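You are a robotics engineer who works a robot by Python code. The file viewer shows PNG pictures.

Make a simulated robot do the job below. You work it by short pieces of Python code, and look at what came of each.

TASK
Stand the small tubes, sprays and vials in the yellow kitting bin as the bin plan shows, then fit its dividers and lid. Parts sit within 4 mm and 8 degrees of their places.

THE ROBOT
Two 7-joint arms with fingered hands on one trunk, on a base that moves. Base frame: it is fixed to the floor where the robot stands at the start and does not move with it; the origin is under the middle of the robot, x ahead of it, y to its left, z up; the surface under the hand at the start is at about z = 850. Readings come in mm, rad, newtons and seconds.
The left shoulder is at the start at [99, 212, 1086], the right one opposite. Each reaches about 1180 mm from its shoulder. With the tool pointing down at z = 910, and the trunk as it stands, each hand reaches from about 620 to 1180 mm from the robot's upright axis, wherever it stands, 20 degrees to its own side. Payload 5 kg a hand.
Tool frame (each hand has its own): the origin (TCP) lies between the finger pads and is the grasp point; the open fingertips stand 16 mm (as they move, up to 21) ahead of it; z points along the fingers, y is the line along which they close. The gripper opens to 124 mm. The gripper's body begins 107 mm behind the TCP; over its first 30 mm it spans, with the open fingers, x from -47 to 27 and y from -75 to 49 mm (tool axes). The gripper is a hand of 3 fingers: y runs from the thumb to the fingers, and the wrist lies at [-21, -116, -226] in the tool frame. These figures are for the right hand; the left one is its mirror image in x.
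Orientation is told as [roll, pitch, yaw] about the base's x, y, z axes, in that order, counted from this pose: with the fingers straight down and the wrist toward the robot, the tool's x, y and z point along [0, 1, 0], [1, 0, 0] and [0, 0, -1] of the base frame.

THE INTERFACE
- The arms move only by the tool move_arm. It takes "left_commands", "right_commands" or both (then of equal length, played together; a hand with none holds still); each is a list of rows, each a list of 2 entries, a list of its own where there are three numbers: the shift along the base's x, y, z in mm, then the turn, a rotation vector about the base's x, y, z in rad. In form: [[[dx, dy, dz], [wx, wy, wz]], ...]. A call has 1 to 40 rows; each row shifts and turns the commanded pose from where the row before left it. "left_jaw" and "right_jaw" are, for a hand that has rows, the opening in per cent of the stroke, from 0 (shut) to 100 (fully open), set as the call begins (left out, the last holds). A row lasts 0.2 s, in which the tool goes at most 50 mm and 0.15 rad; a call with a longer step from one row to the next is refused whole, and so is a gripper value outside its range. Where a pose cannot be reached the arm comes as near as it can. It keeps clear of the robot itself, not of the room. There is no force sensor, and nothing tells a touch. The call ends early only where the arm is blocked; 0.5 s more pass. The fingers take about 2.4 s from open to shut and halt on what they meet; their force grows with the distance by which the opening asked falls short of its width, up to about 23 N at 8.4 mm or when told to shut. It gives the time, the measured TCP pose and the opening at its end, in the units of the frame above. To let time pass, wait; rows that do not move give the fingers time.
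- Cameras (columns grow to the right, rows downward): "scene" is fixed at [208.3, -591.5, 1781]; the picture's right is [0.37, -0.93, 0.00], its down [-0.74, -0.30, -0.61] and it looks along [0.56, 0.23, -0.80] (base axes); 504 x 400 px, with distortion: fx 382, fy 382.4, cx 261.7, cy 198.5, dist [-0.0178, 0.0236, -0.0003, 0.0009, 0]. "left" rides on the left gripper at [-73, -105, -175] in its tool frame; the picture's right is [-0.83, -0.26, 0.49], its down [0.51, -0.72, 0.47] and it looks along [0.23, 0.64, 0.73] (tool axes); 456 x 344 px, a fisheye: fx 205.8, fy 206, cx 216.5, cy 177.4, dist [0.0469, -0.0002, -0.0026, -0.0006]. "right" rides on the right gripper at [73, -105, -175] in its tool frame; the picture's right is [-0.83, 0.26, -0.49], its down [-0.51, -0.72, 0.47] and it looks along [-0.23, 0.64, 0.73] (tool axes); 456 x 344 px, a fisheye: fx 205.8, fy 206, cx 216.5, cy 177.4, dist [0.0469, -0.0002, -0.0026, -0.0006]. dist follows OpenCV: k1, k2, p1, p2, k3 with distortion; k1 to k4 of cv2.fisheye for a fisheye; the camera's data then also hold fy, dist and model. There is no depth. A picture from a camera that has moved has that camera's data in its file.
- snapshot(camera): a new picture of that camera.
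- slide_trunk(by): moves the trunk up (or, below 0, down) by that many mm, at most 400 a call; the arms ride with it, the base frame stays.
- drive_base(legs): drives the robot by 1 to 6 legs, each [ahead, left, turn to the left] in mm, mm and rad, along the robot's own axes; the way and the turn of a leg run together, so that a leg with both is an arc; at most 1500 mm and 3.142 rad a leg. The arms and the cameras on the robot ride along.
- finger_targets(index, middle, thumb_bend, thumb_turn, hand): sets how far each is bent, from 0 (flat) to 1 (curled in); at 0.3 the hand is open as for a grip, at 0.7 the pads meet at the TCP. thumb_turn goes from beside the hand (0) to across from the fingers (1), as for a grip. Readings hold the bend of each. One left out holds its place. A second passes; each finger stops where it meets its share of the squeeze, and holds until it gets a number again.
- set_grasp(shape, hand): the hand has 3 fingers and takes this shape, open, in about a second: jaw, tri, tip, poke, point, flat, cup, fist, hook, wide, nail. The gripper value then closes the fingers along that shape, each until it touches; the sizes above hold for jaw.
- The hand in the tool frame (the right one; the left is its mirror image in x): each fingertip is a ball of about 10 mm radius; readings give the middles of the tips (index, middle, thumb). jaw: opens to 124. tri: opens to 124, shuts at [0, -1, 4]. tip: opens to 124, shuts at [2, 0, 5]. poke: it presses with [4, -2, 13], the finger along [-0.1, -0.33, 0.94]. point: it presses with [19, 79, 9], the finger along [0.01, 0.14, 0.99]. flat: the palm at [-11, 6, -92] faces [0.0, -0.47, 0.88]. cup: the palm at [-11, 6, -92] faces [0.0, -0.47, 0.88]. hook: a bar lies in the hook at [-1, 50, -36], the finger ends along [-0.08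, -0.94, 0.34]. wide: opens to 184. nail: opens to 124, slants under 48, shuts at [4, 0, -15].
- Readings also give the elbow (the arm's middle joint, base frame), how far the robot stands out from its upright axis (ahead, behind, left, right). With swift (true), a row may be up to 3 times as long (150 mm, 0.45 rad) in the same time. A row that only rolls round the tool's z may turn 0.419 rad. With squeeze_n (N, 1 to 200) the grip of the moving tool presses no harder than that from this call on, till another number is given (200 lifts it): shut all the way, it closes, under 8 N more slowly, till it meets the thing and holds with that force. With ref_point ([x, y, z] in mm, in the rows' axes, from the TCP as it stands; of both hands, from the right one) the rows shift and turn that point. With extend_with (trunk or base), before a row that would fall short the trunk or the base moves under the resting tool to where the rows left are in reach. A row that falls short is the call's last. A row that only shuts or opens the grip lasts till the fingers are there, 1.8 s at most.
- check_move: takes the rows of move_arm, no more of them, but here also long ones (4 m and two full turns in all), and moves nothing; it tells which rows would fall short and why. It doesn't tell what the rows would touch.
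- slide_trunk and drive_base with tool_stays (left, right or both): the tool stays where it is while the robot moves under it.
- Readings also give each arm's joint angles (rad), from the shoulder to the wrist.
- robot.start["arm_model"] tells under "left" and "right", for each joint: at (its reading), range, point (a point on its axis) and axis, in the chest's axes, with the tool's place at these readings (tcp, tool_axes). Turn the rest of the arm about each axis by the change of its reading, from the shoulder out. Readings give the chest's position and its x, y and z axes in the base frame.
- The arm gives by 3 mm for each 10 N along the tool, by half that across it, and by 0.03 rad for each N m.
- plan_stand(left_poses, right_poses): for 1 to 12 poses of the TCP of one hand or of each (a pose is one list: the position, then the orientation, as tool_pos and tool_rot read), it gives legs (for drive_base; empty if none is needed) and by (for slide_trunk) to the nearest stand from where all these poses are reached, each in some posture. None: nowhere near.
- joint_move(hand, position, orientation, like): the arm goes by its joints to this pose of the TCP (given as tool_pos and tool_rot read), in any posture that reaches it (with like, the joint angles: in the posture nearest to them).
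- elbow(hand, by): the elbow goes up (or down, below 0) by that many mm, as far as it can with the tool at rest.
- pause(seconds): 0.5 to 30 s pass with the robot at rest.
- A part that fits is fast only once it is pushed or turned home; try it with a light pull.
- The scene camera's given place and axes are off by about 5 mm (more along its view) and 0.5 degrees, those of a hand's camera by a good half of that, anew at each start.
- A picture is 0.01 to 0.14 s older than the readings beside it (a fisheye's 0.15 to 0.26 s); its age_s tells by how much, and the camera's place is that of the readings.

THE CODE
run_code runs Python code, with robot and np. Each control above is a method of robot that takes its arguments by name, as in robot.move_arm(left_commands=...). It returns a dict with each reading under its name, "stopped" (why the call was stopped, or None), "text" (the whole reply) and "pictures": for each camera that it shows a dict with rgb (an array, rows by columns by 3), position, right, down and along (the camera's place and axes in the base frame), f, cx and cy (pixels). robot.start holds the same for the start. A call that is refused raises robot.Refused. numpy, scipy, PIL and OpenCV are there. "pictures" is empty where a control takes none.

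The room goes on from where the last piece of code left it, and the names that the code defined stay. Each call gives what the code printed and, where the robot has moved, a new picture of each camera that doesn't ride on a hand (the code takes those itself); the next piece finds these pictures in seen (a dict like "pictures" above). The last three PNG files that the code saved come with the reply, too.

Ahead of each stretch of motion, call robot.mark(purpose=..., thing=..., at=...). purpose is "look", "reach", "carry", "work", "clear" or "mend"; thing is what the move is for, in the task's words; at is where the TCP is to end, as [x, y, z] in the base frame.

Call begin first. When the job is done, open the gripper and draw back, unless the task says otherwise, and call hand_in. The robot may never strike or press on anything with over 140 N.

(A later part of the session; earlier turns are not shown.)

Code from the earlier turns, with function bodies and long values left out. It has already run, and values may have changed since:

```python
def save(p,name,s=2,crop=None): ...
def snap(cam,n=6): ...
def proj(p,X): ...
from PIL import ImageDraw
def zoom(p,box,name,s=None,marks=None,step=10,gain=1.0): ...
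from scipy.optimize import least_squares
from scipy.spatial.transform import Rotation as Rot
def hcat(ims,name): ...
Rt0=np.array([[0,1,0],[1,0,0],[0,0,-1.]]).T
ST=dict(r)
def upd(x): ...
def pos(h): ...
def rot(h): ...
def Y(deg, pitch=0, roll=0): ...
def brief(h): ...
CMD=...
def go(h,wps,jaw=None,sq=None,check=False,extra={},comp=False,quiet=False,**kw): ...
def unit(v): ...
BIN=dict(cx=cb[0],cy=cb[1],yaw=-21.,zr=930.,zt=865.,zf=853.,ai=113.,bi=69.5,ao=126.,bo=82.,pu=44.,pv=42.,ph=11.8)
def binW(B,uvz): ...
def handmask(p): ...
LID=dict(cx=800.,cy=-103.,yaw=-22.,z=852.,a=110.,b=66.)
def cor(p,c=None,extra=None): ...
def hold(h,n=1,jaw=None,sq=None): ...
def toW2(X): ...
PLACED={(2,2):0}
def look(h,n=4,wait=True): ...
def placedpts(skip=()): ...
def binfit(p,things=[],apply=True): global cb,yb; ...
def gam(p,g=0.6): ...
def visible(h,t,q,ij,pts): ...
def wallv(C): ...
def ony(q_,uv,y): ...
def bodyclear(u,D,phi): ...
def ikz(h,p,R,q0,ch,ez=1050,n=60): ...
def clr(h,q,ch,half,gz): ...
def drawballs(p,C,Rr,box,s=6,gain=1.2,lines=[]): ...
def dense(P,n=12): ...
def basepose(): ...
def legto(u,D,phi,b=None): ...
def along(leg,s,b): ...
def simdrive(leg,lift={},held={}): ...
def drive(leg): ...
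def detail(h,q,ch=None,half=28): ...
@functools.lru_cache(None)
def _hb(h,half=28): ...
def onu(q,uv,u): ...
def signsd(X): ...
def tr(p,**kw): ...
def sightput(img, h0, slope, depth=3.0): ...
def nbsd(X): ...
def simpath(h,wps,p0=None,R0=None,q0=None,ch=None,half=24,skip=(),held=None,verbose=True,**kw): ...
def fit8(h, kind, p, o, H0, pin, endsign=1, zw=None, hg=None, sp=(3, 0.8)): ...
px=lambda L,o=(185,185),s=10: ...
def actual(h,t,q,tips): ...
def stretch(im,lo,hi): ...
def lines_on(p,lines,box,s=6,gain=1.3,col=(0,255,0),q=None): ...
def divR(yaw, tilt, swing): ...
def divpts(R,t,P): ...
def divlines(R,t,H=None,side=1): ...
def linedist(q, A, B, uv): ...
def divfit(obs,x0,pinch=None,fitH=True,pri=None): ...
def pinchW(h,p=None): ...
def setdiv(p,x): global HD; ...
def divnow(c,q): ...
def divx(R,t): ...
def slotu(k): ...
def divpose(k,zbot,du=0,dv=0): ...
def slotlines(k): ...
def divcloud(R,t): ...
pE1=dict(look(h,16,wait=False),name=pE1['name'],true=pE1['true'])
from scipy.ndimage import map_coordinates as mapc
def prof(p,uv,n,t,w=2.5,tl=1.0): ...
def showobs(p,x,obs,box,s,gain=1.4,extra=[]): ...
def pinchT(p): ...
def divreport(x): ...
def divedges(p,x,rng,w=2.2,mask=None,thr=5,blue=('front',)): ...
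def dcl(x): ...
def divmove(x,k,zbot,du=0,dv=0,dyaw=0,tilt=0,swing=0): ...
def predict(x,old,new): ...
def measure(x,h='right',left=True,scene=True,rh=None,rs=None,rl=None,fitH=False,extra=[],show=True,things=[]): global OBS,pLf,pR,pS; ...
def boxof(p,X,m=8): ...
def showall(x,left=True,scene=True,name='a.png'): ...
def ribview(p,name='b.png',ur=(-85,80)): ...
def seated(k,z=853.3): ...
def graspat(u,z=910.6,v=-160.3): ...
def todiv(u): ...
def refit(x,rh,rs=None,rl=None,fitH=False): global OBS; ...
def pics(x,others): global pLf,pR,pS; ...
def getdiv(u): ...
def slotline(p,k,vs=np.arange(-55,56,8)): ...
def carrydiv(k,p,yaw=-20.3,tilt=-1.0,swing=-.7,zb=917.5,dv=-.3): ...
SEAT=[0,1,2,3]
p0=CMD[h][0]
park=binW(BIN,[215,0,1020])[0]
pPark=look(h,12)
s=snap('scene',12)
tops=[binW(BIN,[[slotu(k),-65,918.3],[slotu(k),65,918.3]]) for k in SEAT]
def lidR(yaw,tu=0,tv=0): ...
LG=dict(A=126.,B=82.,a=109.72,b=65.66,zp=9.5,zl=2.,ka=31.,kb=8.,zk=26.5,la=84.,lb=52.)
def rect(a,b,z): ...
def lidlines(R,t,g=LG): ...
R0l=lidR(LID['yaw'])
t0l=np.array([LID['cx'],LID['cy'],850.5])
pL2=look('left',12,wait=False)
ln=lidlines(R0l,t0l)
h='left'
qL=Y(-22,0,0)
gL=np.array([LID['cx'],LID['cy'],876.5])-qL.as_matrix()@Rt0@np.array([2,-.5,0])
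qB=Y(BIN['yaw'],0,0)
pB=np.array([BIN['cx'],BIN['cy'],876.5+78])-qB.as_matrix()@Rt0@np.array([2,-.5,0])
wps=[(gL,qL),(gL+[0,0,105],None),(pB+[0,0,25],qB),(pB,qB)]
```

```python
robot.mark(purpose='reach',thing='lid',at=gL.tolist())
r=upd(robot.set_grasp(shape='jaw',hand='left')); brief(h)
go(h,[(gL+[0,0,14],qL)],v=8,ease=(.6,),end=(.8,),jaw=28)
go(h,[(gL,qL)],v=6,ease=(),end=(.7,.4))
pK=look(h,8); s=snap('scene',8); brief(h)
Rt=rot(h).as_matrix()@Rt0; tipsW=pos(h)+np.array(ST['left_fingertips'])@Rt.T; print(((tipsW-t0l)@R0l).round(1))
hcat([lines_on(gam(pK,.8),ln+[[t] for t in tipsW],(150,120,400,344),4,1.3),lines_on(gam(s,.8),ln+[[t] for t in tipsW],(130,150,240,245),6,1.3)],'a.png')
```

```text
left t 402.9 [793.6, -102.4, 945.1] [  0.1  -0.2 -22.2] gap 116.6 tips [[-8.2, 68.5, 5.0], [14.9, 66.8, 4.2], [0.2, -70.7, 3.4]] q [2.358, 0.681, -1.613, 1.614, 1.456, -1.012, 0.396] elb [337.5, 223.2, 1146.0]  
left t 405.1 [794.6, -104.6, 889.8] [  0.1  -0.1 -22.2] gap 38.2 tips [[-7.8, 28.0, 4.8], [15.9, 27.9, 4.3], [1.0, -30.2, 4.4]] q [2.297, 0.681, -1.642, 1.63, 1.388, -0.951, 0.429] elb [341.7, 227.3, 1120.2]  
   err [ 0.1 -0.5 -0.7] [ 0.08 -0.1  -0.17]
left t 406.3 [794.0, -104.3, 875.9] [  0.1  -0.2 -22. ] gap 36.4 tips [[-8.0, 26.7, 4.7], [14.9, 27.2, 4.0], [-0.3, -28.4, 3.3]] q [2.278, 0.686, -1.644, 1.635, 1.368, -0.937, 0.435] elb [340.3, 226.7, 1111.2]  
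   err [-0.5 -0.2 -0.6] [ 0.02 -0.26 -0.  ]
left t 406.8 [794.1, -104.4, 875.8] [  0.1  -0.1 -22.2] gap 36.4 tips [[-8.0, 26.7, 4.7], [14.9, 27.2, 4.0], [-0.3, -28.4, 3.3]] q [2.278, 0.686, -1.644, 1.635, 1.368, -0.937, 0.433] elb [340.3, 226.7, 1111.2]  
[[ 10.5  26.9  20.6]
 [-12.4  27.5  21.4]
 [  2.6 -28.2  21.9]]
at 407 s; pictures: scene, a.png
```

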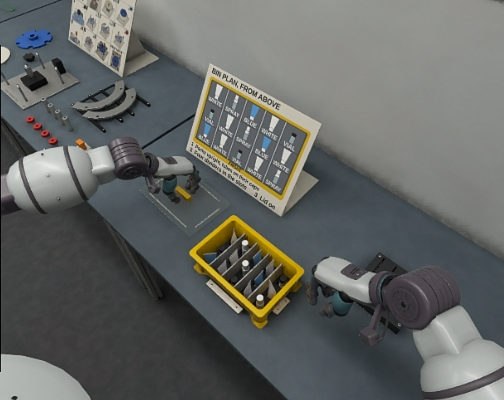

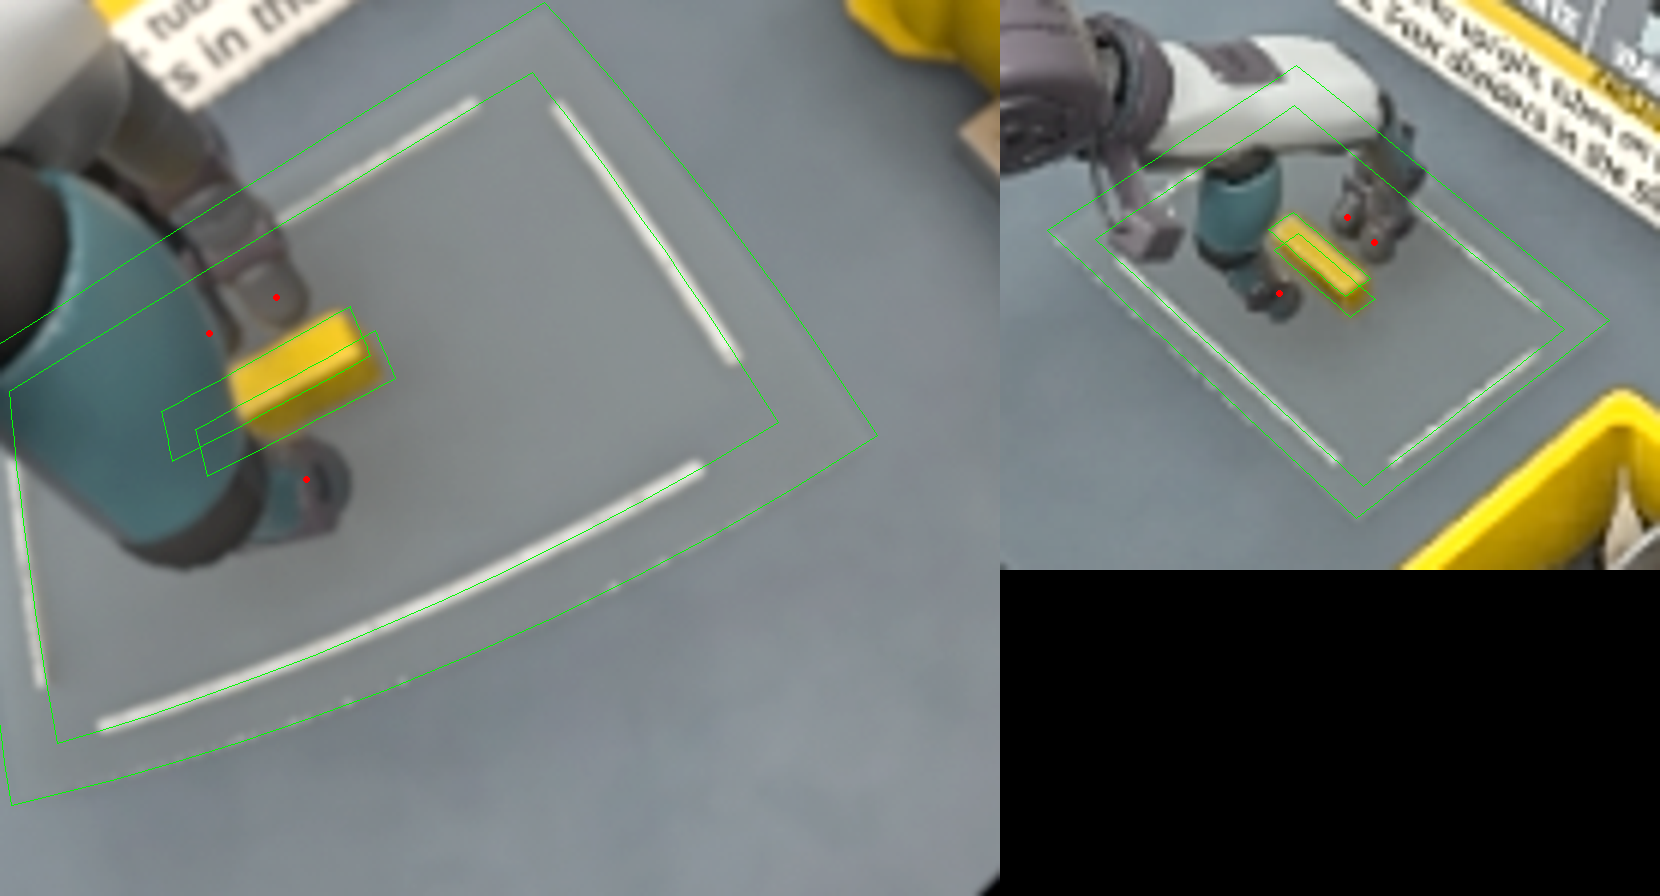

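```python
hold(h,1,jaw=0,sq=16)
pK2=look(h,10); s=snap('scene',8); brief(h)
def lipobs(p,x,mask=None,w=3,sides='FBLR',thr=12,g=LG):
    q=cor(p); R=lidR(*x[3:6]); t=x[:3]; out=[]
    for sd in sides:
        if sd in 'FB': P=[([a,(-1 if sd=='F' else 1)*g['b'],g['zl']],[1,0,0]) for a in np.arange(-84,85,8)]
        else: P=[([(-1 if sd=='L' else 1)*g['a'],a,g['zl']],[0,1,0]) for a in np.arange(-44,45,8)]
        for P0,d in P:
            U=proj(q,np.array([P0,np.add(P0,d)])@R.T+t); tt=unit(U[1]-U[0]); nn=np.array([-tt[1],tt[0]])
            if not(4<U[0,0]<p['rgb'].shape[1]-4 and 4<U[0,1]<p['rgb'].shape[0]-4): continue
            if mask is not None and mask[int(round(U[0,1])),int(round(U[0,0]))]: continue
            s_,C=prof(p,U[0],nn,tt,w+2); gb=C[:,2]; k=20; sc=gb[k:-k]-np.maximum(gb[:-2*k],gb[2*k:]); i=np.argmax(sc)
            if sc[i]<thr or i<2 or i>len(sc)-3: continue
            sm=gb[k:-k]-(gb[:-2*k]+gb[2*k:])/2; j=np.argmax(sm[max(i-8,0):i+9])+max(i-8,0)
            out.append((q,sd,U[0]+s_[k+j]*nn,nn,np.array(P0,float)))
    return out
def lidfit(obs,x0,prior=None,sg=.3):
    def f(x):
        R=lidR(*x[3:6]); r=[]
        for q,sd,uv,nn,P0 in obs: r.append((proj(q,R@P0+x[:3])[0]-uv)@nn/sg)
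        if prior is not None: r+=list(prior(x))
        return np.array(r)
    s=least_squares(f,x0,loss='soft_l1'); sd=np.sqrt(np.diag(np.linalg.inv(s.jac.T@s.jac))); return s.x,sd,s.fun
def showlid(p,x,obs,box,s,gain=1.2,extra=[]):
    im=lines_on(gam(p,.8),lidlines(lidR(*x[3:6]),x[:3])+extra,box,s,gain); d=ImageDraw.Draw(im); q=cor(p)
    for o in obs:
        if np.allclose(o[0]['position'],q['position']):
            a=(np.array(o[2])-[box[0]-.5,box[1]-.5])*s; d.ellipse([a[0]-2,a[1]-2,a[0]+2,a[1]+2],fill=(255,0,0))
    return im
xl=np.r_[t0l,LID['yaw'],0,0]; hm=handmask(pK2)
for it in range(2):
    ob=lipobs(pK2,xl,hm); xl,sd,res=lidfit(ob,xl)
print(xl.round(2),sd.round(2),len(ob),np.sqrt(np.mean(res**2)).round(2))
showlid(pK2,xl,ob,(150,120,400,344),5).save('a.png')
```

```text
left t 408.7 [794.1, -104.3, 875.6] [  0.1  -0.2 -22.1] gap 12.6 tips [[-9.0, 13.7, 5.4], [16.3, 15.1, 4.0], [0.1, -17.3, 2.8]] q [2.278, 0.686, -1.644, 1.635, 1.368, -0.937, 0.435] elb [340.3, 226.7, 1111.2]  
   err [-0.4 -0.2 -0.9]
left t 409.2 [794.2, -104.5, 875.7] [  0.1  -0.2 -22.1] gap 12.2 tips [[-9.0, 13.7, 5.4], [16.3, 15.1, 4.0], [0.1, -17.3, 2.8]] q [2.278, 0.686, -1.644, 1.635, 1.368, -0.937, 0.435] elb [340.3, 226.7, 1111.2]  
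[ 794.7  -101.31  852.02  -22.01    0.26    0.21] [0.15 0.33 0.48 0.13 0.51 0.5 ] 50 0.33
at 409 s; pictures: scene, a.png
```

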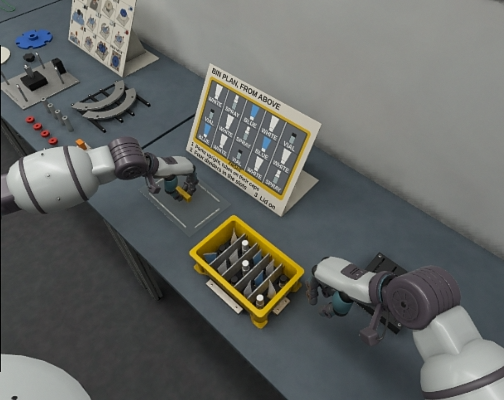

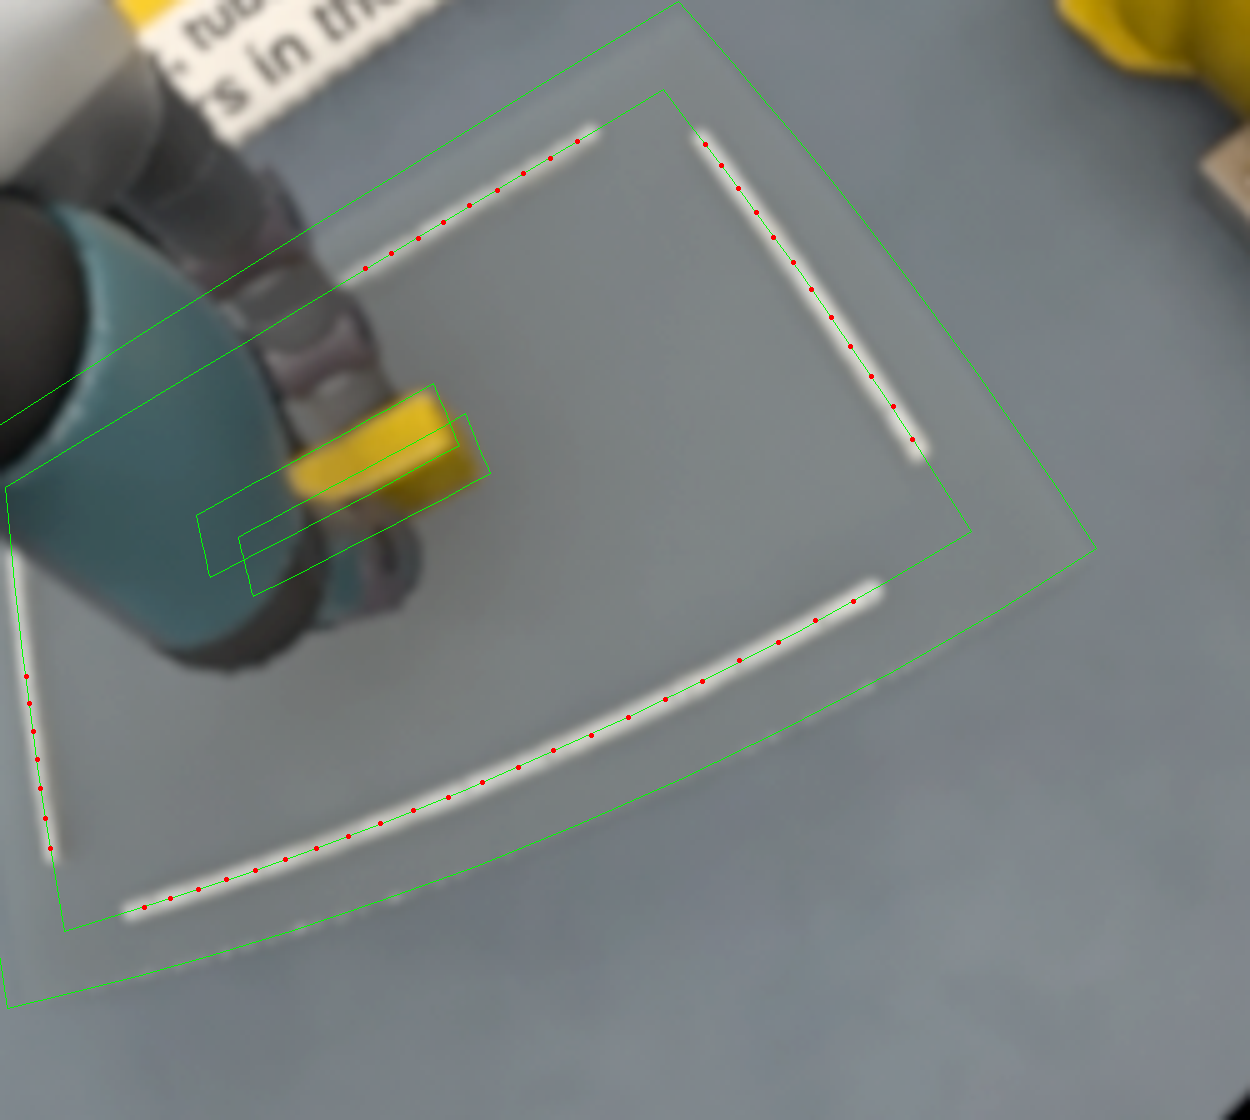

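```python
robot.mark(purpose='carry',thing='lid',at=pB.tolist())
old=CMD[h]; new=(old[0]+[0,0,102],old[1])
go(h,[new],v=20,ease=(.2,.4,.7),end=(.7,.4))
pK3=look(h,10); s=snap('scene',8); brief(h)
x1=xl.copy(); x1[2]+=102; hm=handmask(pK3); xl3=x1
for w in(6,3,2):
    ob=lipobs(pK3,xl3,hm,w=w); xl3,sd,res=lidfit(ob,xl3)
print(xl3.round(2),sd.round(2),len(ob),np.sqrt(np.mean(res**2)).round(2))
hcat([showlid(pK3,xl3,ob,(150,120,400,344),4),showlid(s,xl3,ob,(110,130,230,235),6)],'a.png')
```

```text
left t 411.4 [796.3, -104.2, 977.6] [  0.2  -0.2 -22.1] gap 12.1 tips [[-9.0, 13.7, 5.4], [15.8, 15.0, 4.9], [0.1, -17.3, 2.8]] q [2.372, 0.67, -1.58, 1.597, 1.48, -1.056, 0.382] elb [338.9, 222.0, 1158.9]  
   err [ 1.8 -0.1 -0.9] [ 0.07 -0.28 -0.12]
left t 411.9 [795.9, -104.1, 977.2] [  0.2  -0.2 -22.1] gap 12.1 tips [[-9.0, 13.7, 5.4], [15.8, 15.0, 4.9], [0.1, -17.3, 2.8]] q [2.372, 0.67, -1.58, 1.597, 1.48, -1.056, 0.382] elb [338.9, 222.0, 1158.9]  
[ 794.92 -100.13  953.76  -22.5    -0.89   -0.33] [0.24 0.42 0.53 0.14 0.5  0.54] 37 0.41
at 412 s; pictures: scene, a.png
```

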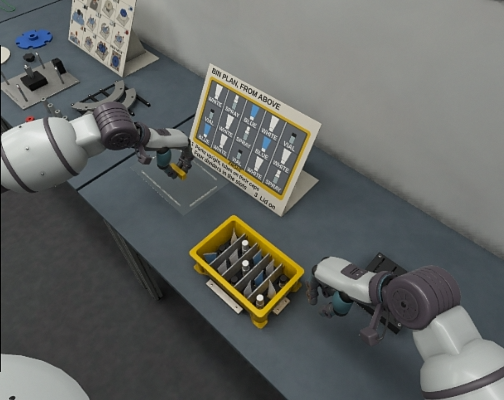

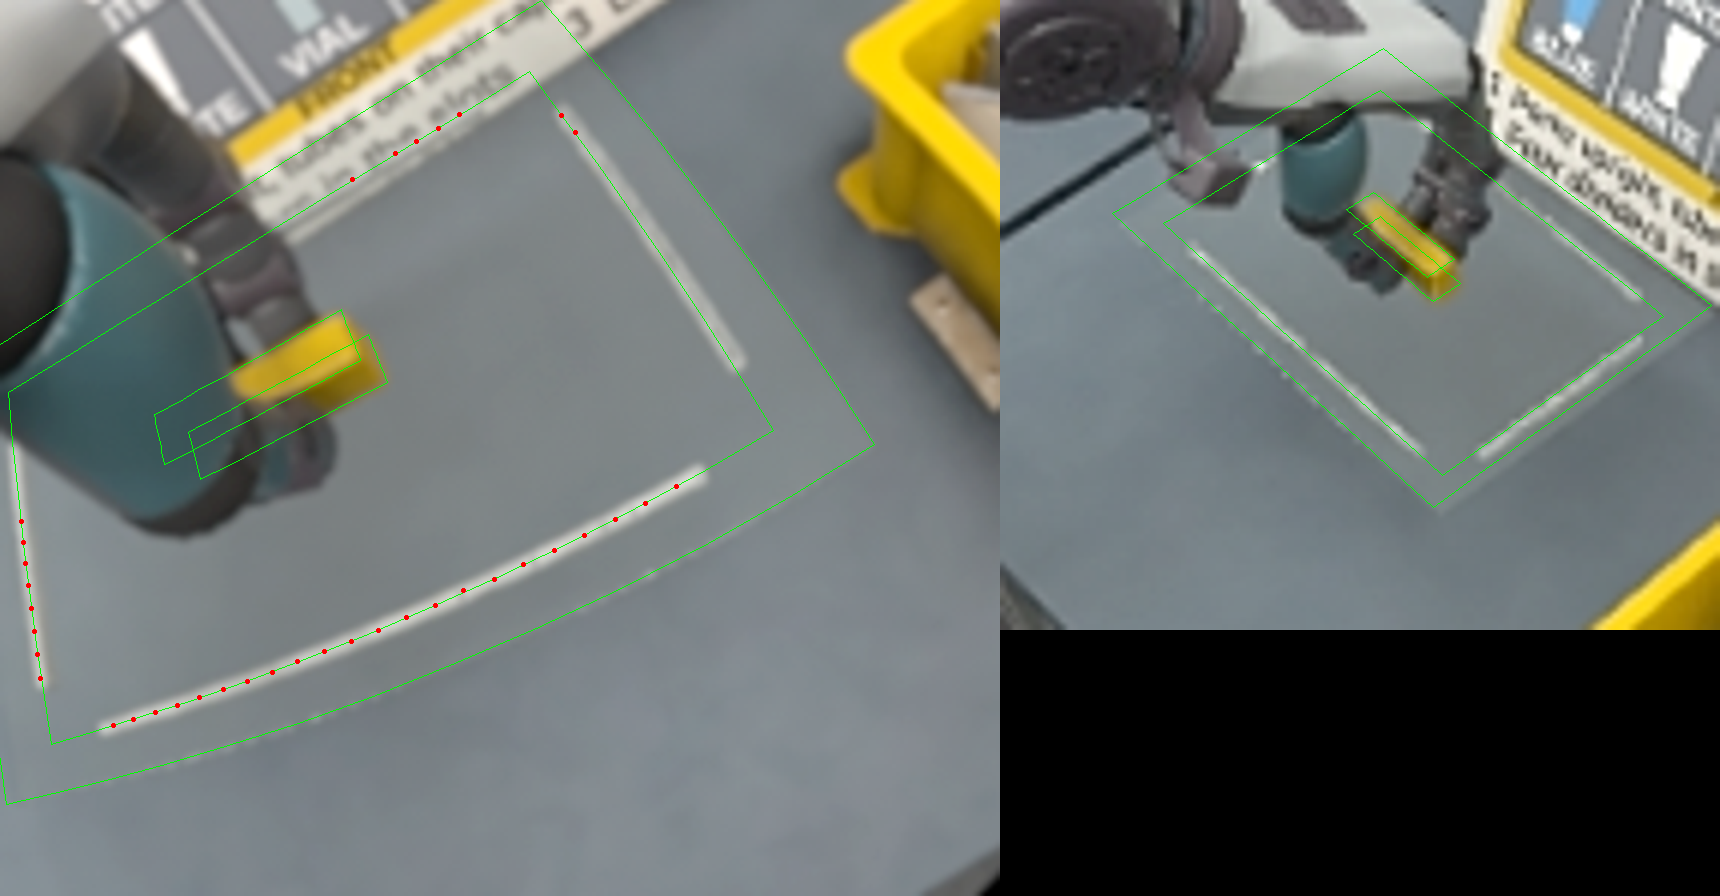

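```python
a=lines_on(pK2,[],(275,135,350,225),9,1.6); b=lines_on(pK3,[],(275,135,350,225),9,1.6); hcat([a,b],'a.png')
for nm,p,x in(('table',pK2,xl),('lifted',pK3,xl3)):
    q=cor(p); R=lidR(*x[3:6])
    for P0,d,e in(([LG['a'],-20,2],[0,1,0],[1,0,0]),([30,-LG['b'],2],[1,0,0],[0,-1,0]),([-LG['a'],-30,2],[0,1,0],[-1,0,0])):
        us=np.arange(-8,22,1.); X=np.array([[np.array(P0)+u*np.array(e)+k*np.array(d) for u in us] for k in range(-10,11,2)]).reshape(-1,3)@R.T+x[:3]; U=proj(q,X)
        g=mapc(p['rgb'].astype(float).mean(2),[U[:,1],U[:,0]],order=3).reshape(11,-1).mean(0); print(nm,e,g.round().astype(int))
    print(((q['position']-x[:3])@R).round())
```

```text
table [1, 0, 0] [ 89  89  87  86  87 100 127 153 162 149 121  95  87  88  89  90  90  90  91  91  91  92  92  93  92  90  86  85  85  86]
table [0, -1, 0] [ 84  84  83  82  81  89 113 140 152 143 118  93  83  82  83  84  85  85  85  85  85  85  85  85  82  79  79  80  81  81]
table [-1, 0, 0] [ 80  81  82  85  92 104 120 133 139 134 123 109  98  93  92  92  93  94  95  95  96  97  97  97  97  96  95  94  93  93]
[  72. -108.  202.]
lifted [1, 0, 0] [ 90  91  91  91  90  92 103 121 129 124 123 117 101  92  92  92  92  92  93  93  93  93  93  93  92  91  87  83  81  81]
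lifted [0, -1, 0] [ 89  89  89  89  89  97 119 144 153 144 121  98  87  86  86  86  86  86  87  88  88  89  90  89  86  83  84  85  85  86]
lifted [-1, 0, 0] [100 100 101 103 108 118 131 141 144 139 128 115 106 101 100 100 100 101 101 101 101 101 101 100 100  99  99  99  99  99]
[  79. -109.  200.]
at 412 s; pictures: a.png
```

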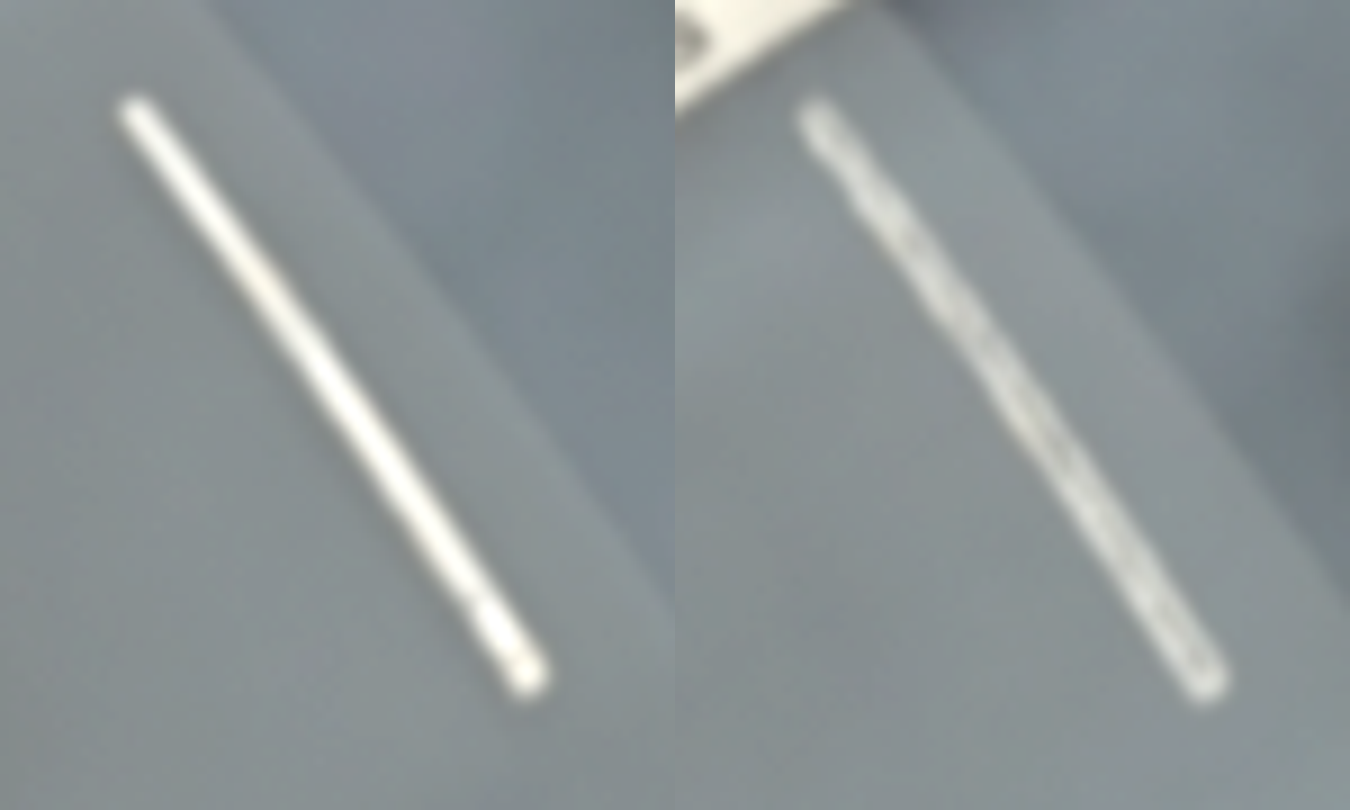

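```python
pa=look(h,1,wait=False); pb=look(h,10,wait=False)
hcat([lines_on(pa,[],(275,135,350,225),8,1.6),lines_on(pb,[],(275,135,350,225),8,1.6)],'a.png')
pr=look('right',10,wait=False); zoom(gam(pr,.8),(180,60,270,130),'b.png',gain=1.2)
xl4=xl3
for w in(3,2):
    ob=lipobs(pb,xl4,hm,w=w,thr=8); xl4,sd,res=lidfit(ob,xl4)
print(xl4.round(2),sd.round(2),len(ob),np.sqrt(np.mean(res**2)).round(2),pa.get('age_s'))
```

```text
[ 795.02 -100.02  953.64  -22.49   -0.88   -0.23] [0.17 0.3  0.49 0.13 0.45 0.47] 45 0.43 0.236
at 412 s; pictures: a.png, b.png
```

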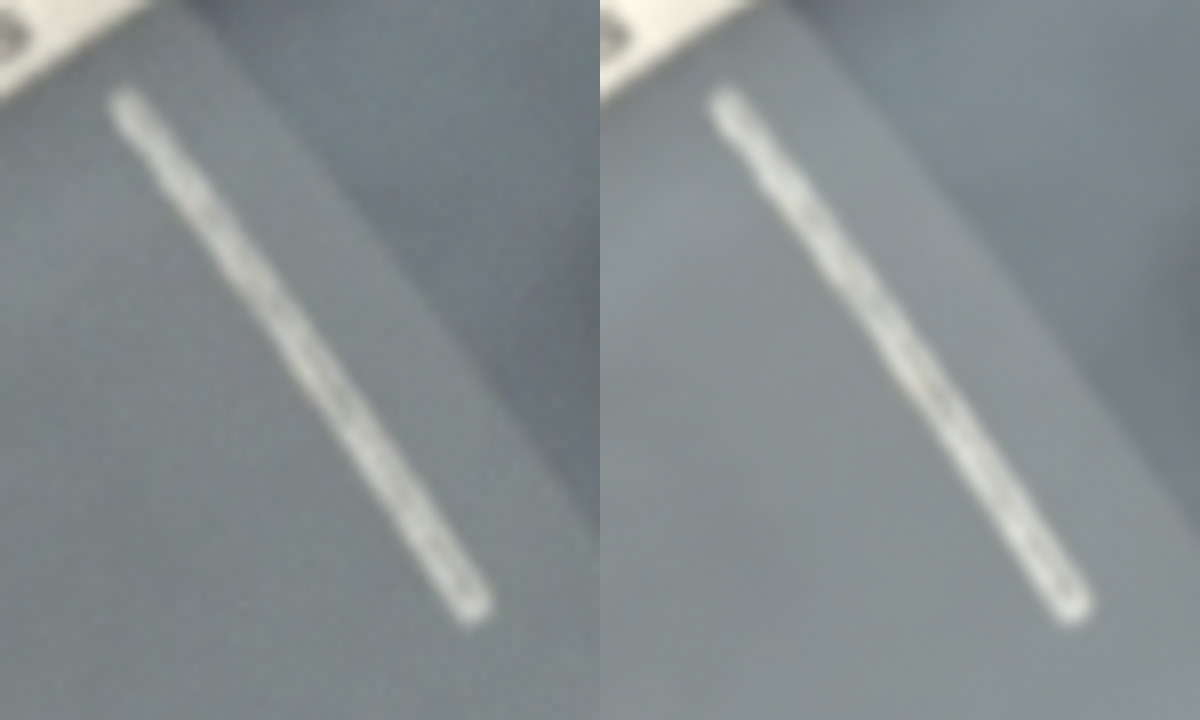

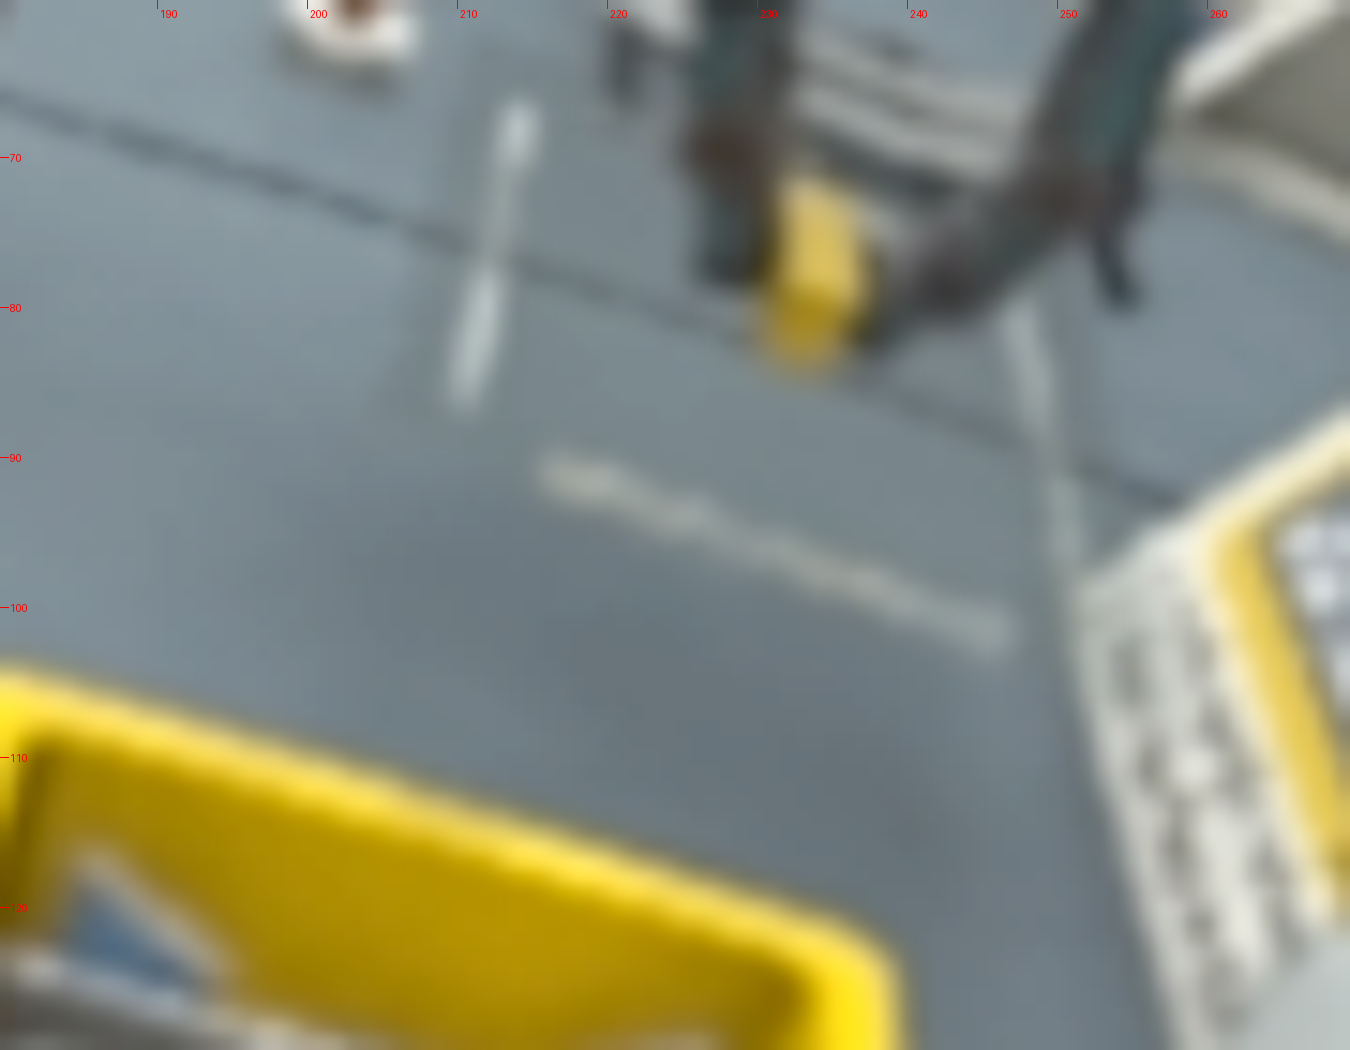

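```python
def lidmove(x,z,du=0,dv=0,dyaw=0,tu=0,tv=0):
    R=lidR(*x[3:6]); Rn=lidR(BIN['yaw']+dyaw,tu,tv); tn=binW(BIN,[du,dv,z])[0]; dR=Rn@R.T; c,q=CMD['left']
    return tn+dR@(c-x[:3]),Rot.from_matrix(dR)*q
def lidpred(x,old,new):
    dR=(new[1]*old[1].inv()).as_matrix(); return divx(dR@lidR(*x[3:6]),new[0]+dR@(x[:3]-old[0]))[:6]
old=CMD[h]; new=lidmove(xl4,943.5,dyaw=-.05,tu=.1,tv=.1); P,Q=new; p0=old[0]; print(P,Q.as_euler('xyz',degrees=True))
wps=[(np.r_[p0[:2]*.7+P[:2]*.3,p0[2]+4],None),(np.r_[p0[:2]*.06+P[:2]*.94,p0[2]],Q),(P,Q)]
go(h,wps,v=32,ease=(.25,.5,.8),end=(.7,.45,.25,.12),blend=16)
x1=lidpred(xl4,old,new)
pK4=look(h,10); s=snap('scene',10); pr=look('right',10,wait=False); pr['name']=pPark['name']
save(pK4,'a.png',3)
rimL=[binW(BIN,rect(BIN['ai'],BIN['bi'],932)),binW(BIN,rect(BIN['ao'],BIN['bo'],932))]
hcat([showlid(s,x1,[],(180,195,315,325),6),showlid(pr,x1,[],(140,90,260,215),6)],'b.png')
```

```text
[ 623.38885577 -390.76791887  968.29021908] [  0.98083894  -0.33969391 -20.07380552]
left t 415.2 [623.4, -390.6, 967.0] [  0.9  -0.3 -20.2] gap 12.7 tips [[-8.2, 14.3, 4.5], [15.5, 15.1, 3.9], [0.1, -17.3, 2.8]] q [2.473, 0.354, -1.614, 2.012, 1.218, -1.237, 1.194] elb [421.4, 100.6, 1208.0]  
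   err [ 0.   0.2 -1.3] [-0.1   0.09 -0.09]
at 416 s; pictures: scene, a.png, b.png
```

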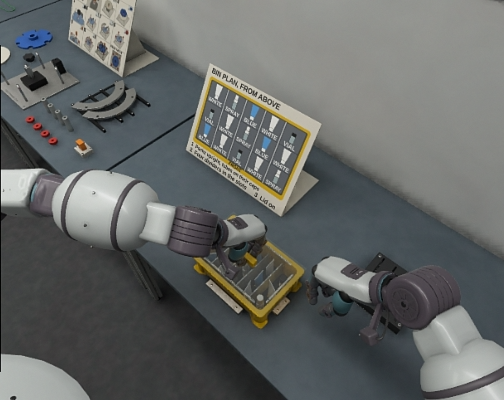

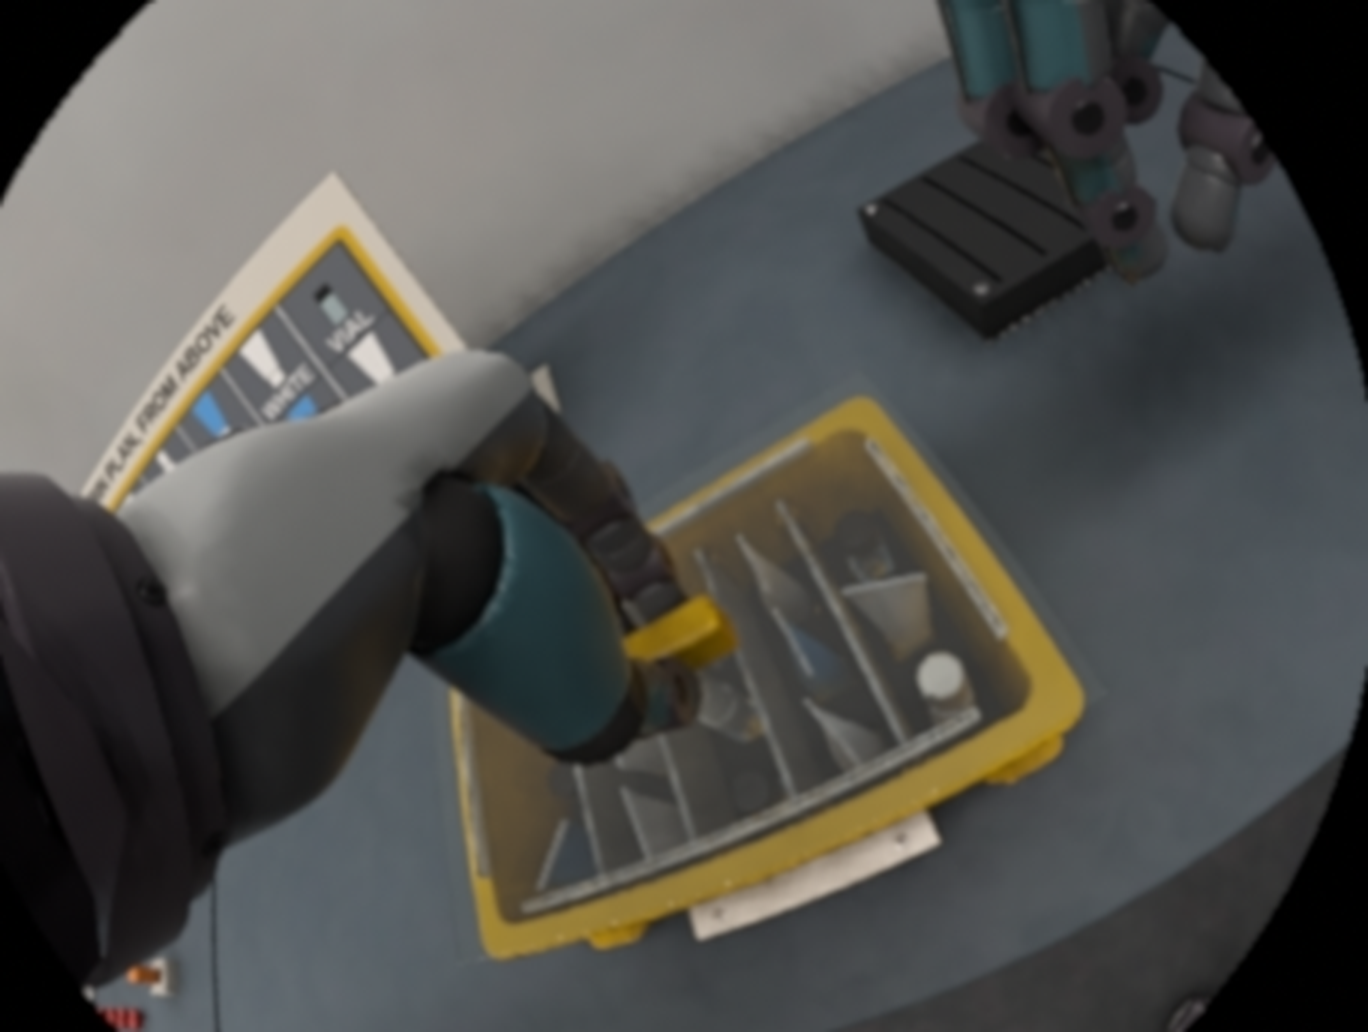

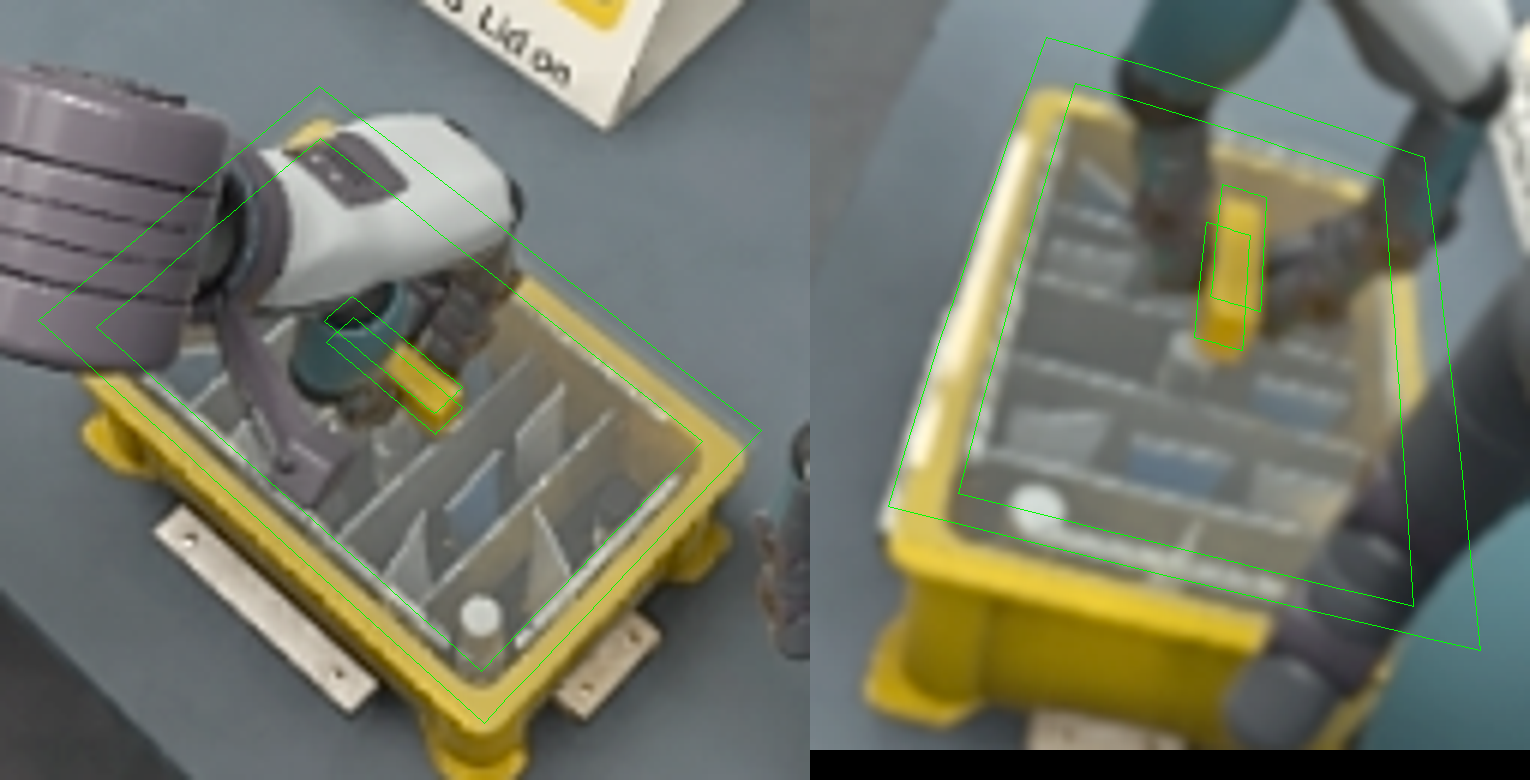

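```python
tr(pK4,things=[],skip=list(PLACED))
im=lines_on(gam(pK4,.7),lidlines(lidR(*x1[3:6]),x1[:3]),(140,115,380,335),6,1.2); d=ImageDraw.Draw(im)
for X in rimL:
    t=np.linspace(0,4,49); Xd=np.column_stack([np.interp(t,range(5),X[:,k]) for k in range(3)]); d.line([tuple(a) for a in (proj(cor(pK4),Xd)-[139.5,114.5])*6],fill=(255,0,0))
im.save('a.png')
im=lines_on(gam(pr,.8),rimL,(140,90,260,215),9,1.2,col=(255,0,0)); im.save('b.png')
brief('right'); print(pr['tool'][0],pr['readpos'],pPark['readpos'])
```

```text
track pk 0 rim 40 slot 0 rms 0.97 tcp [ 623.5 -391.8  965. ] minus cmd [ 0.1 -1.  -3.3] [ 0.01  0.03 -0.  ]
  slots {}
right t 415.7 [549.1, -586.7, 1020.7] [11.1 -4.2 56.3] gap 9.4 tips [[2.7, 13.8, 5.3], [-12.9, -3.8, -55.4], [0.6, -14.5, 3.0]] q [1.759, 1.67, -0.813, 2.194, 2.114, -1.127, -0.178] elb [201.4, -1008.6, 1119.9]  
[ 548.69593253 -587.68788583 1020.        ] [ 548.62797117 -586.95488942 1020.7517112 ] [ 547.76594275 -586.16354929 1019.31065019]
at 416 s; pictures: a.png, b.png
```

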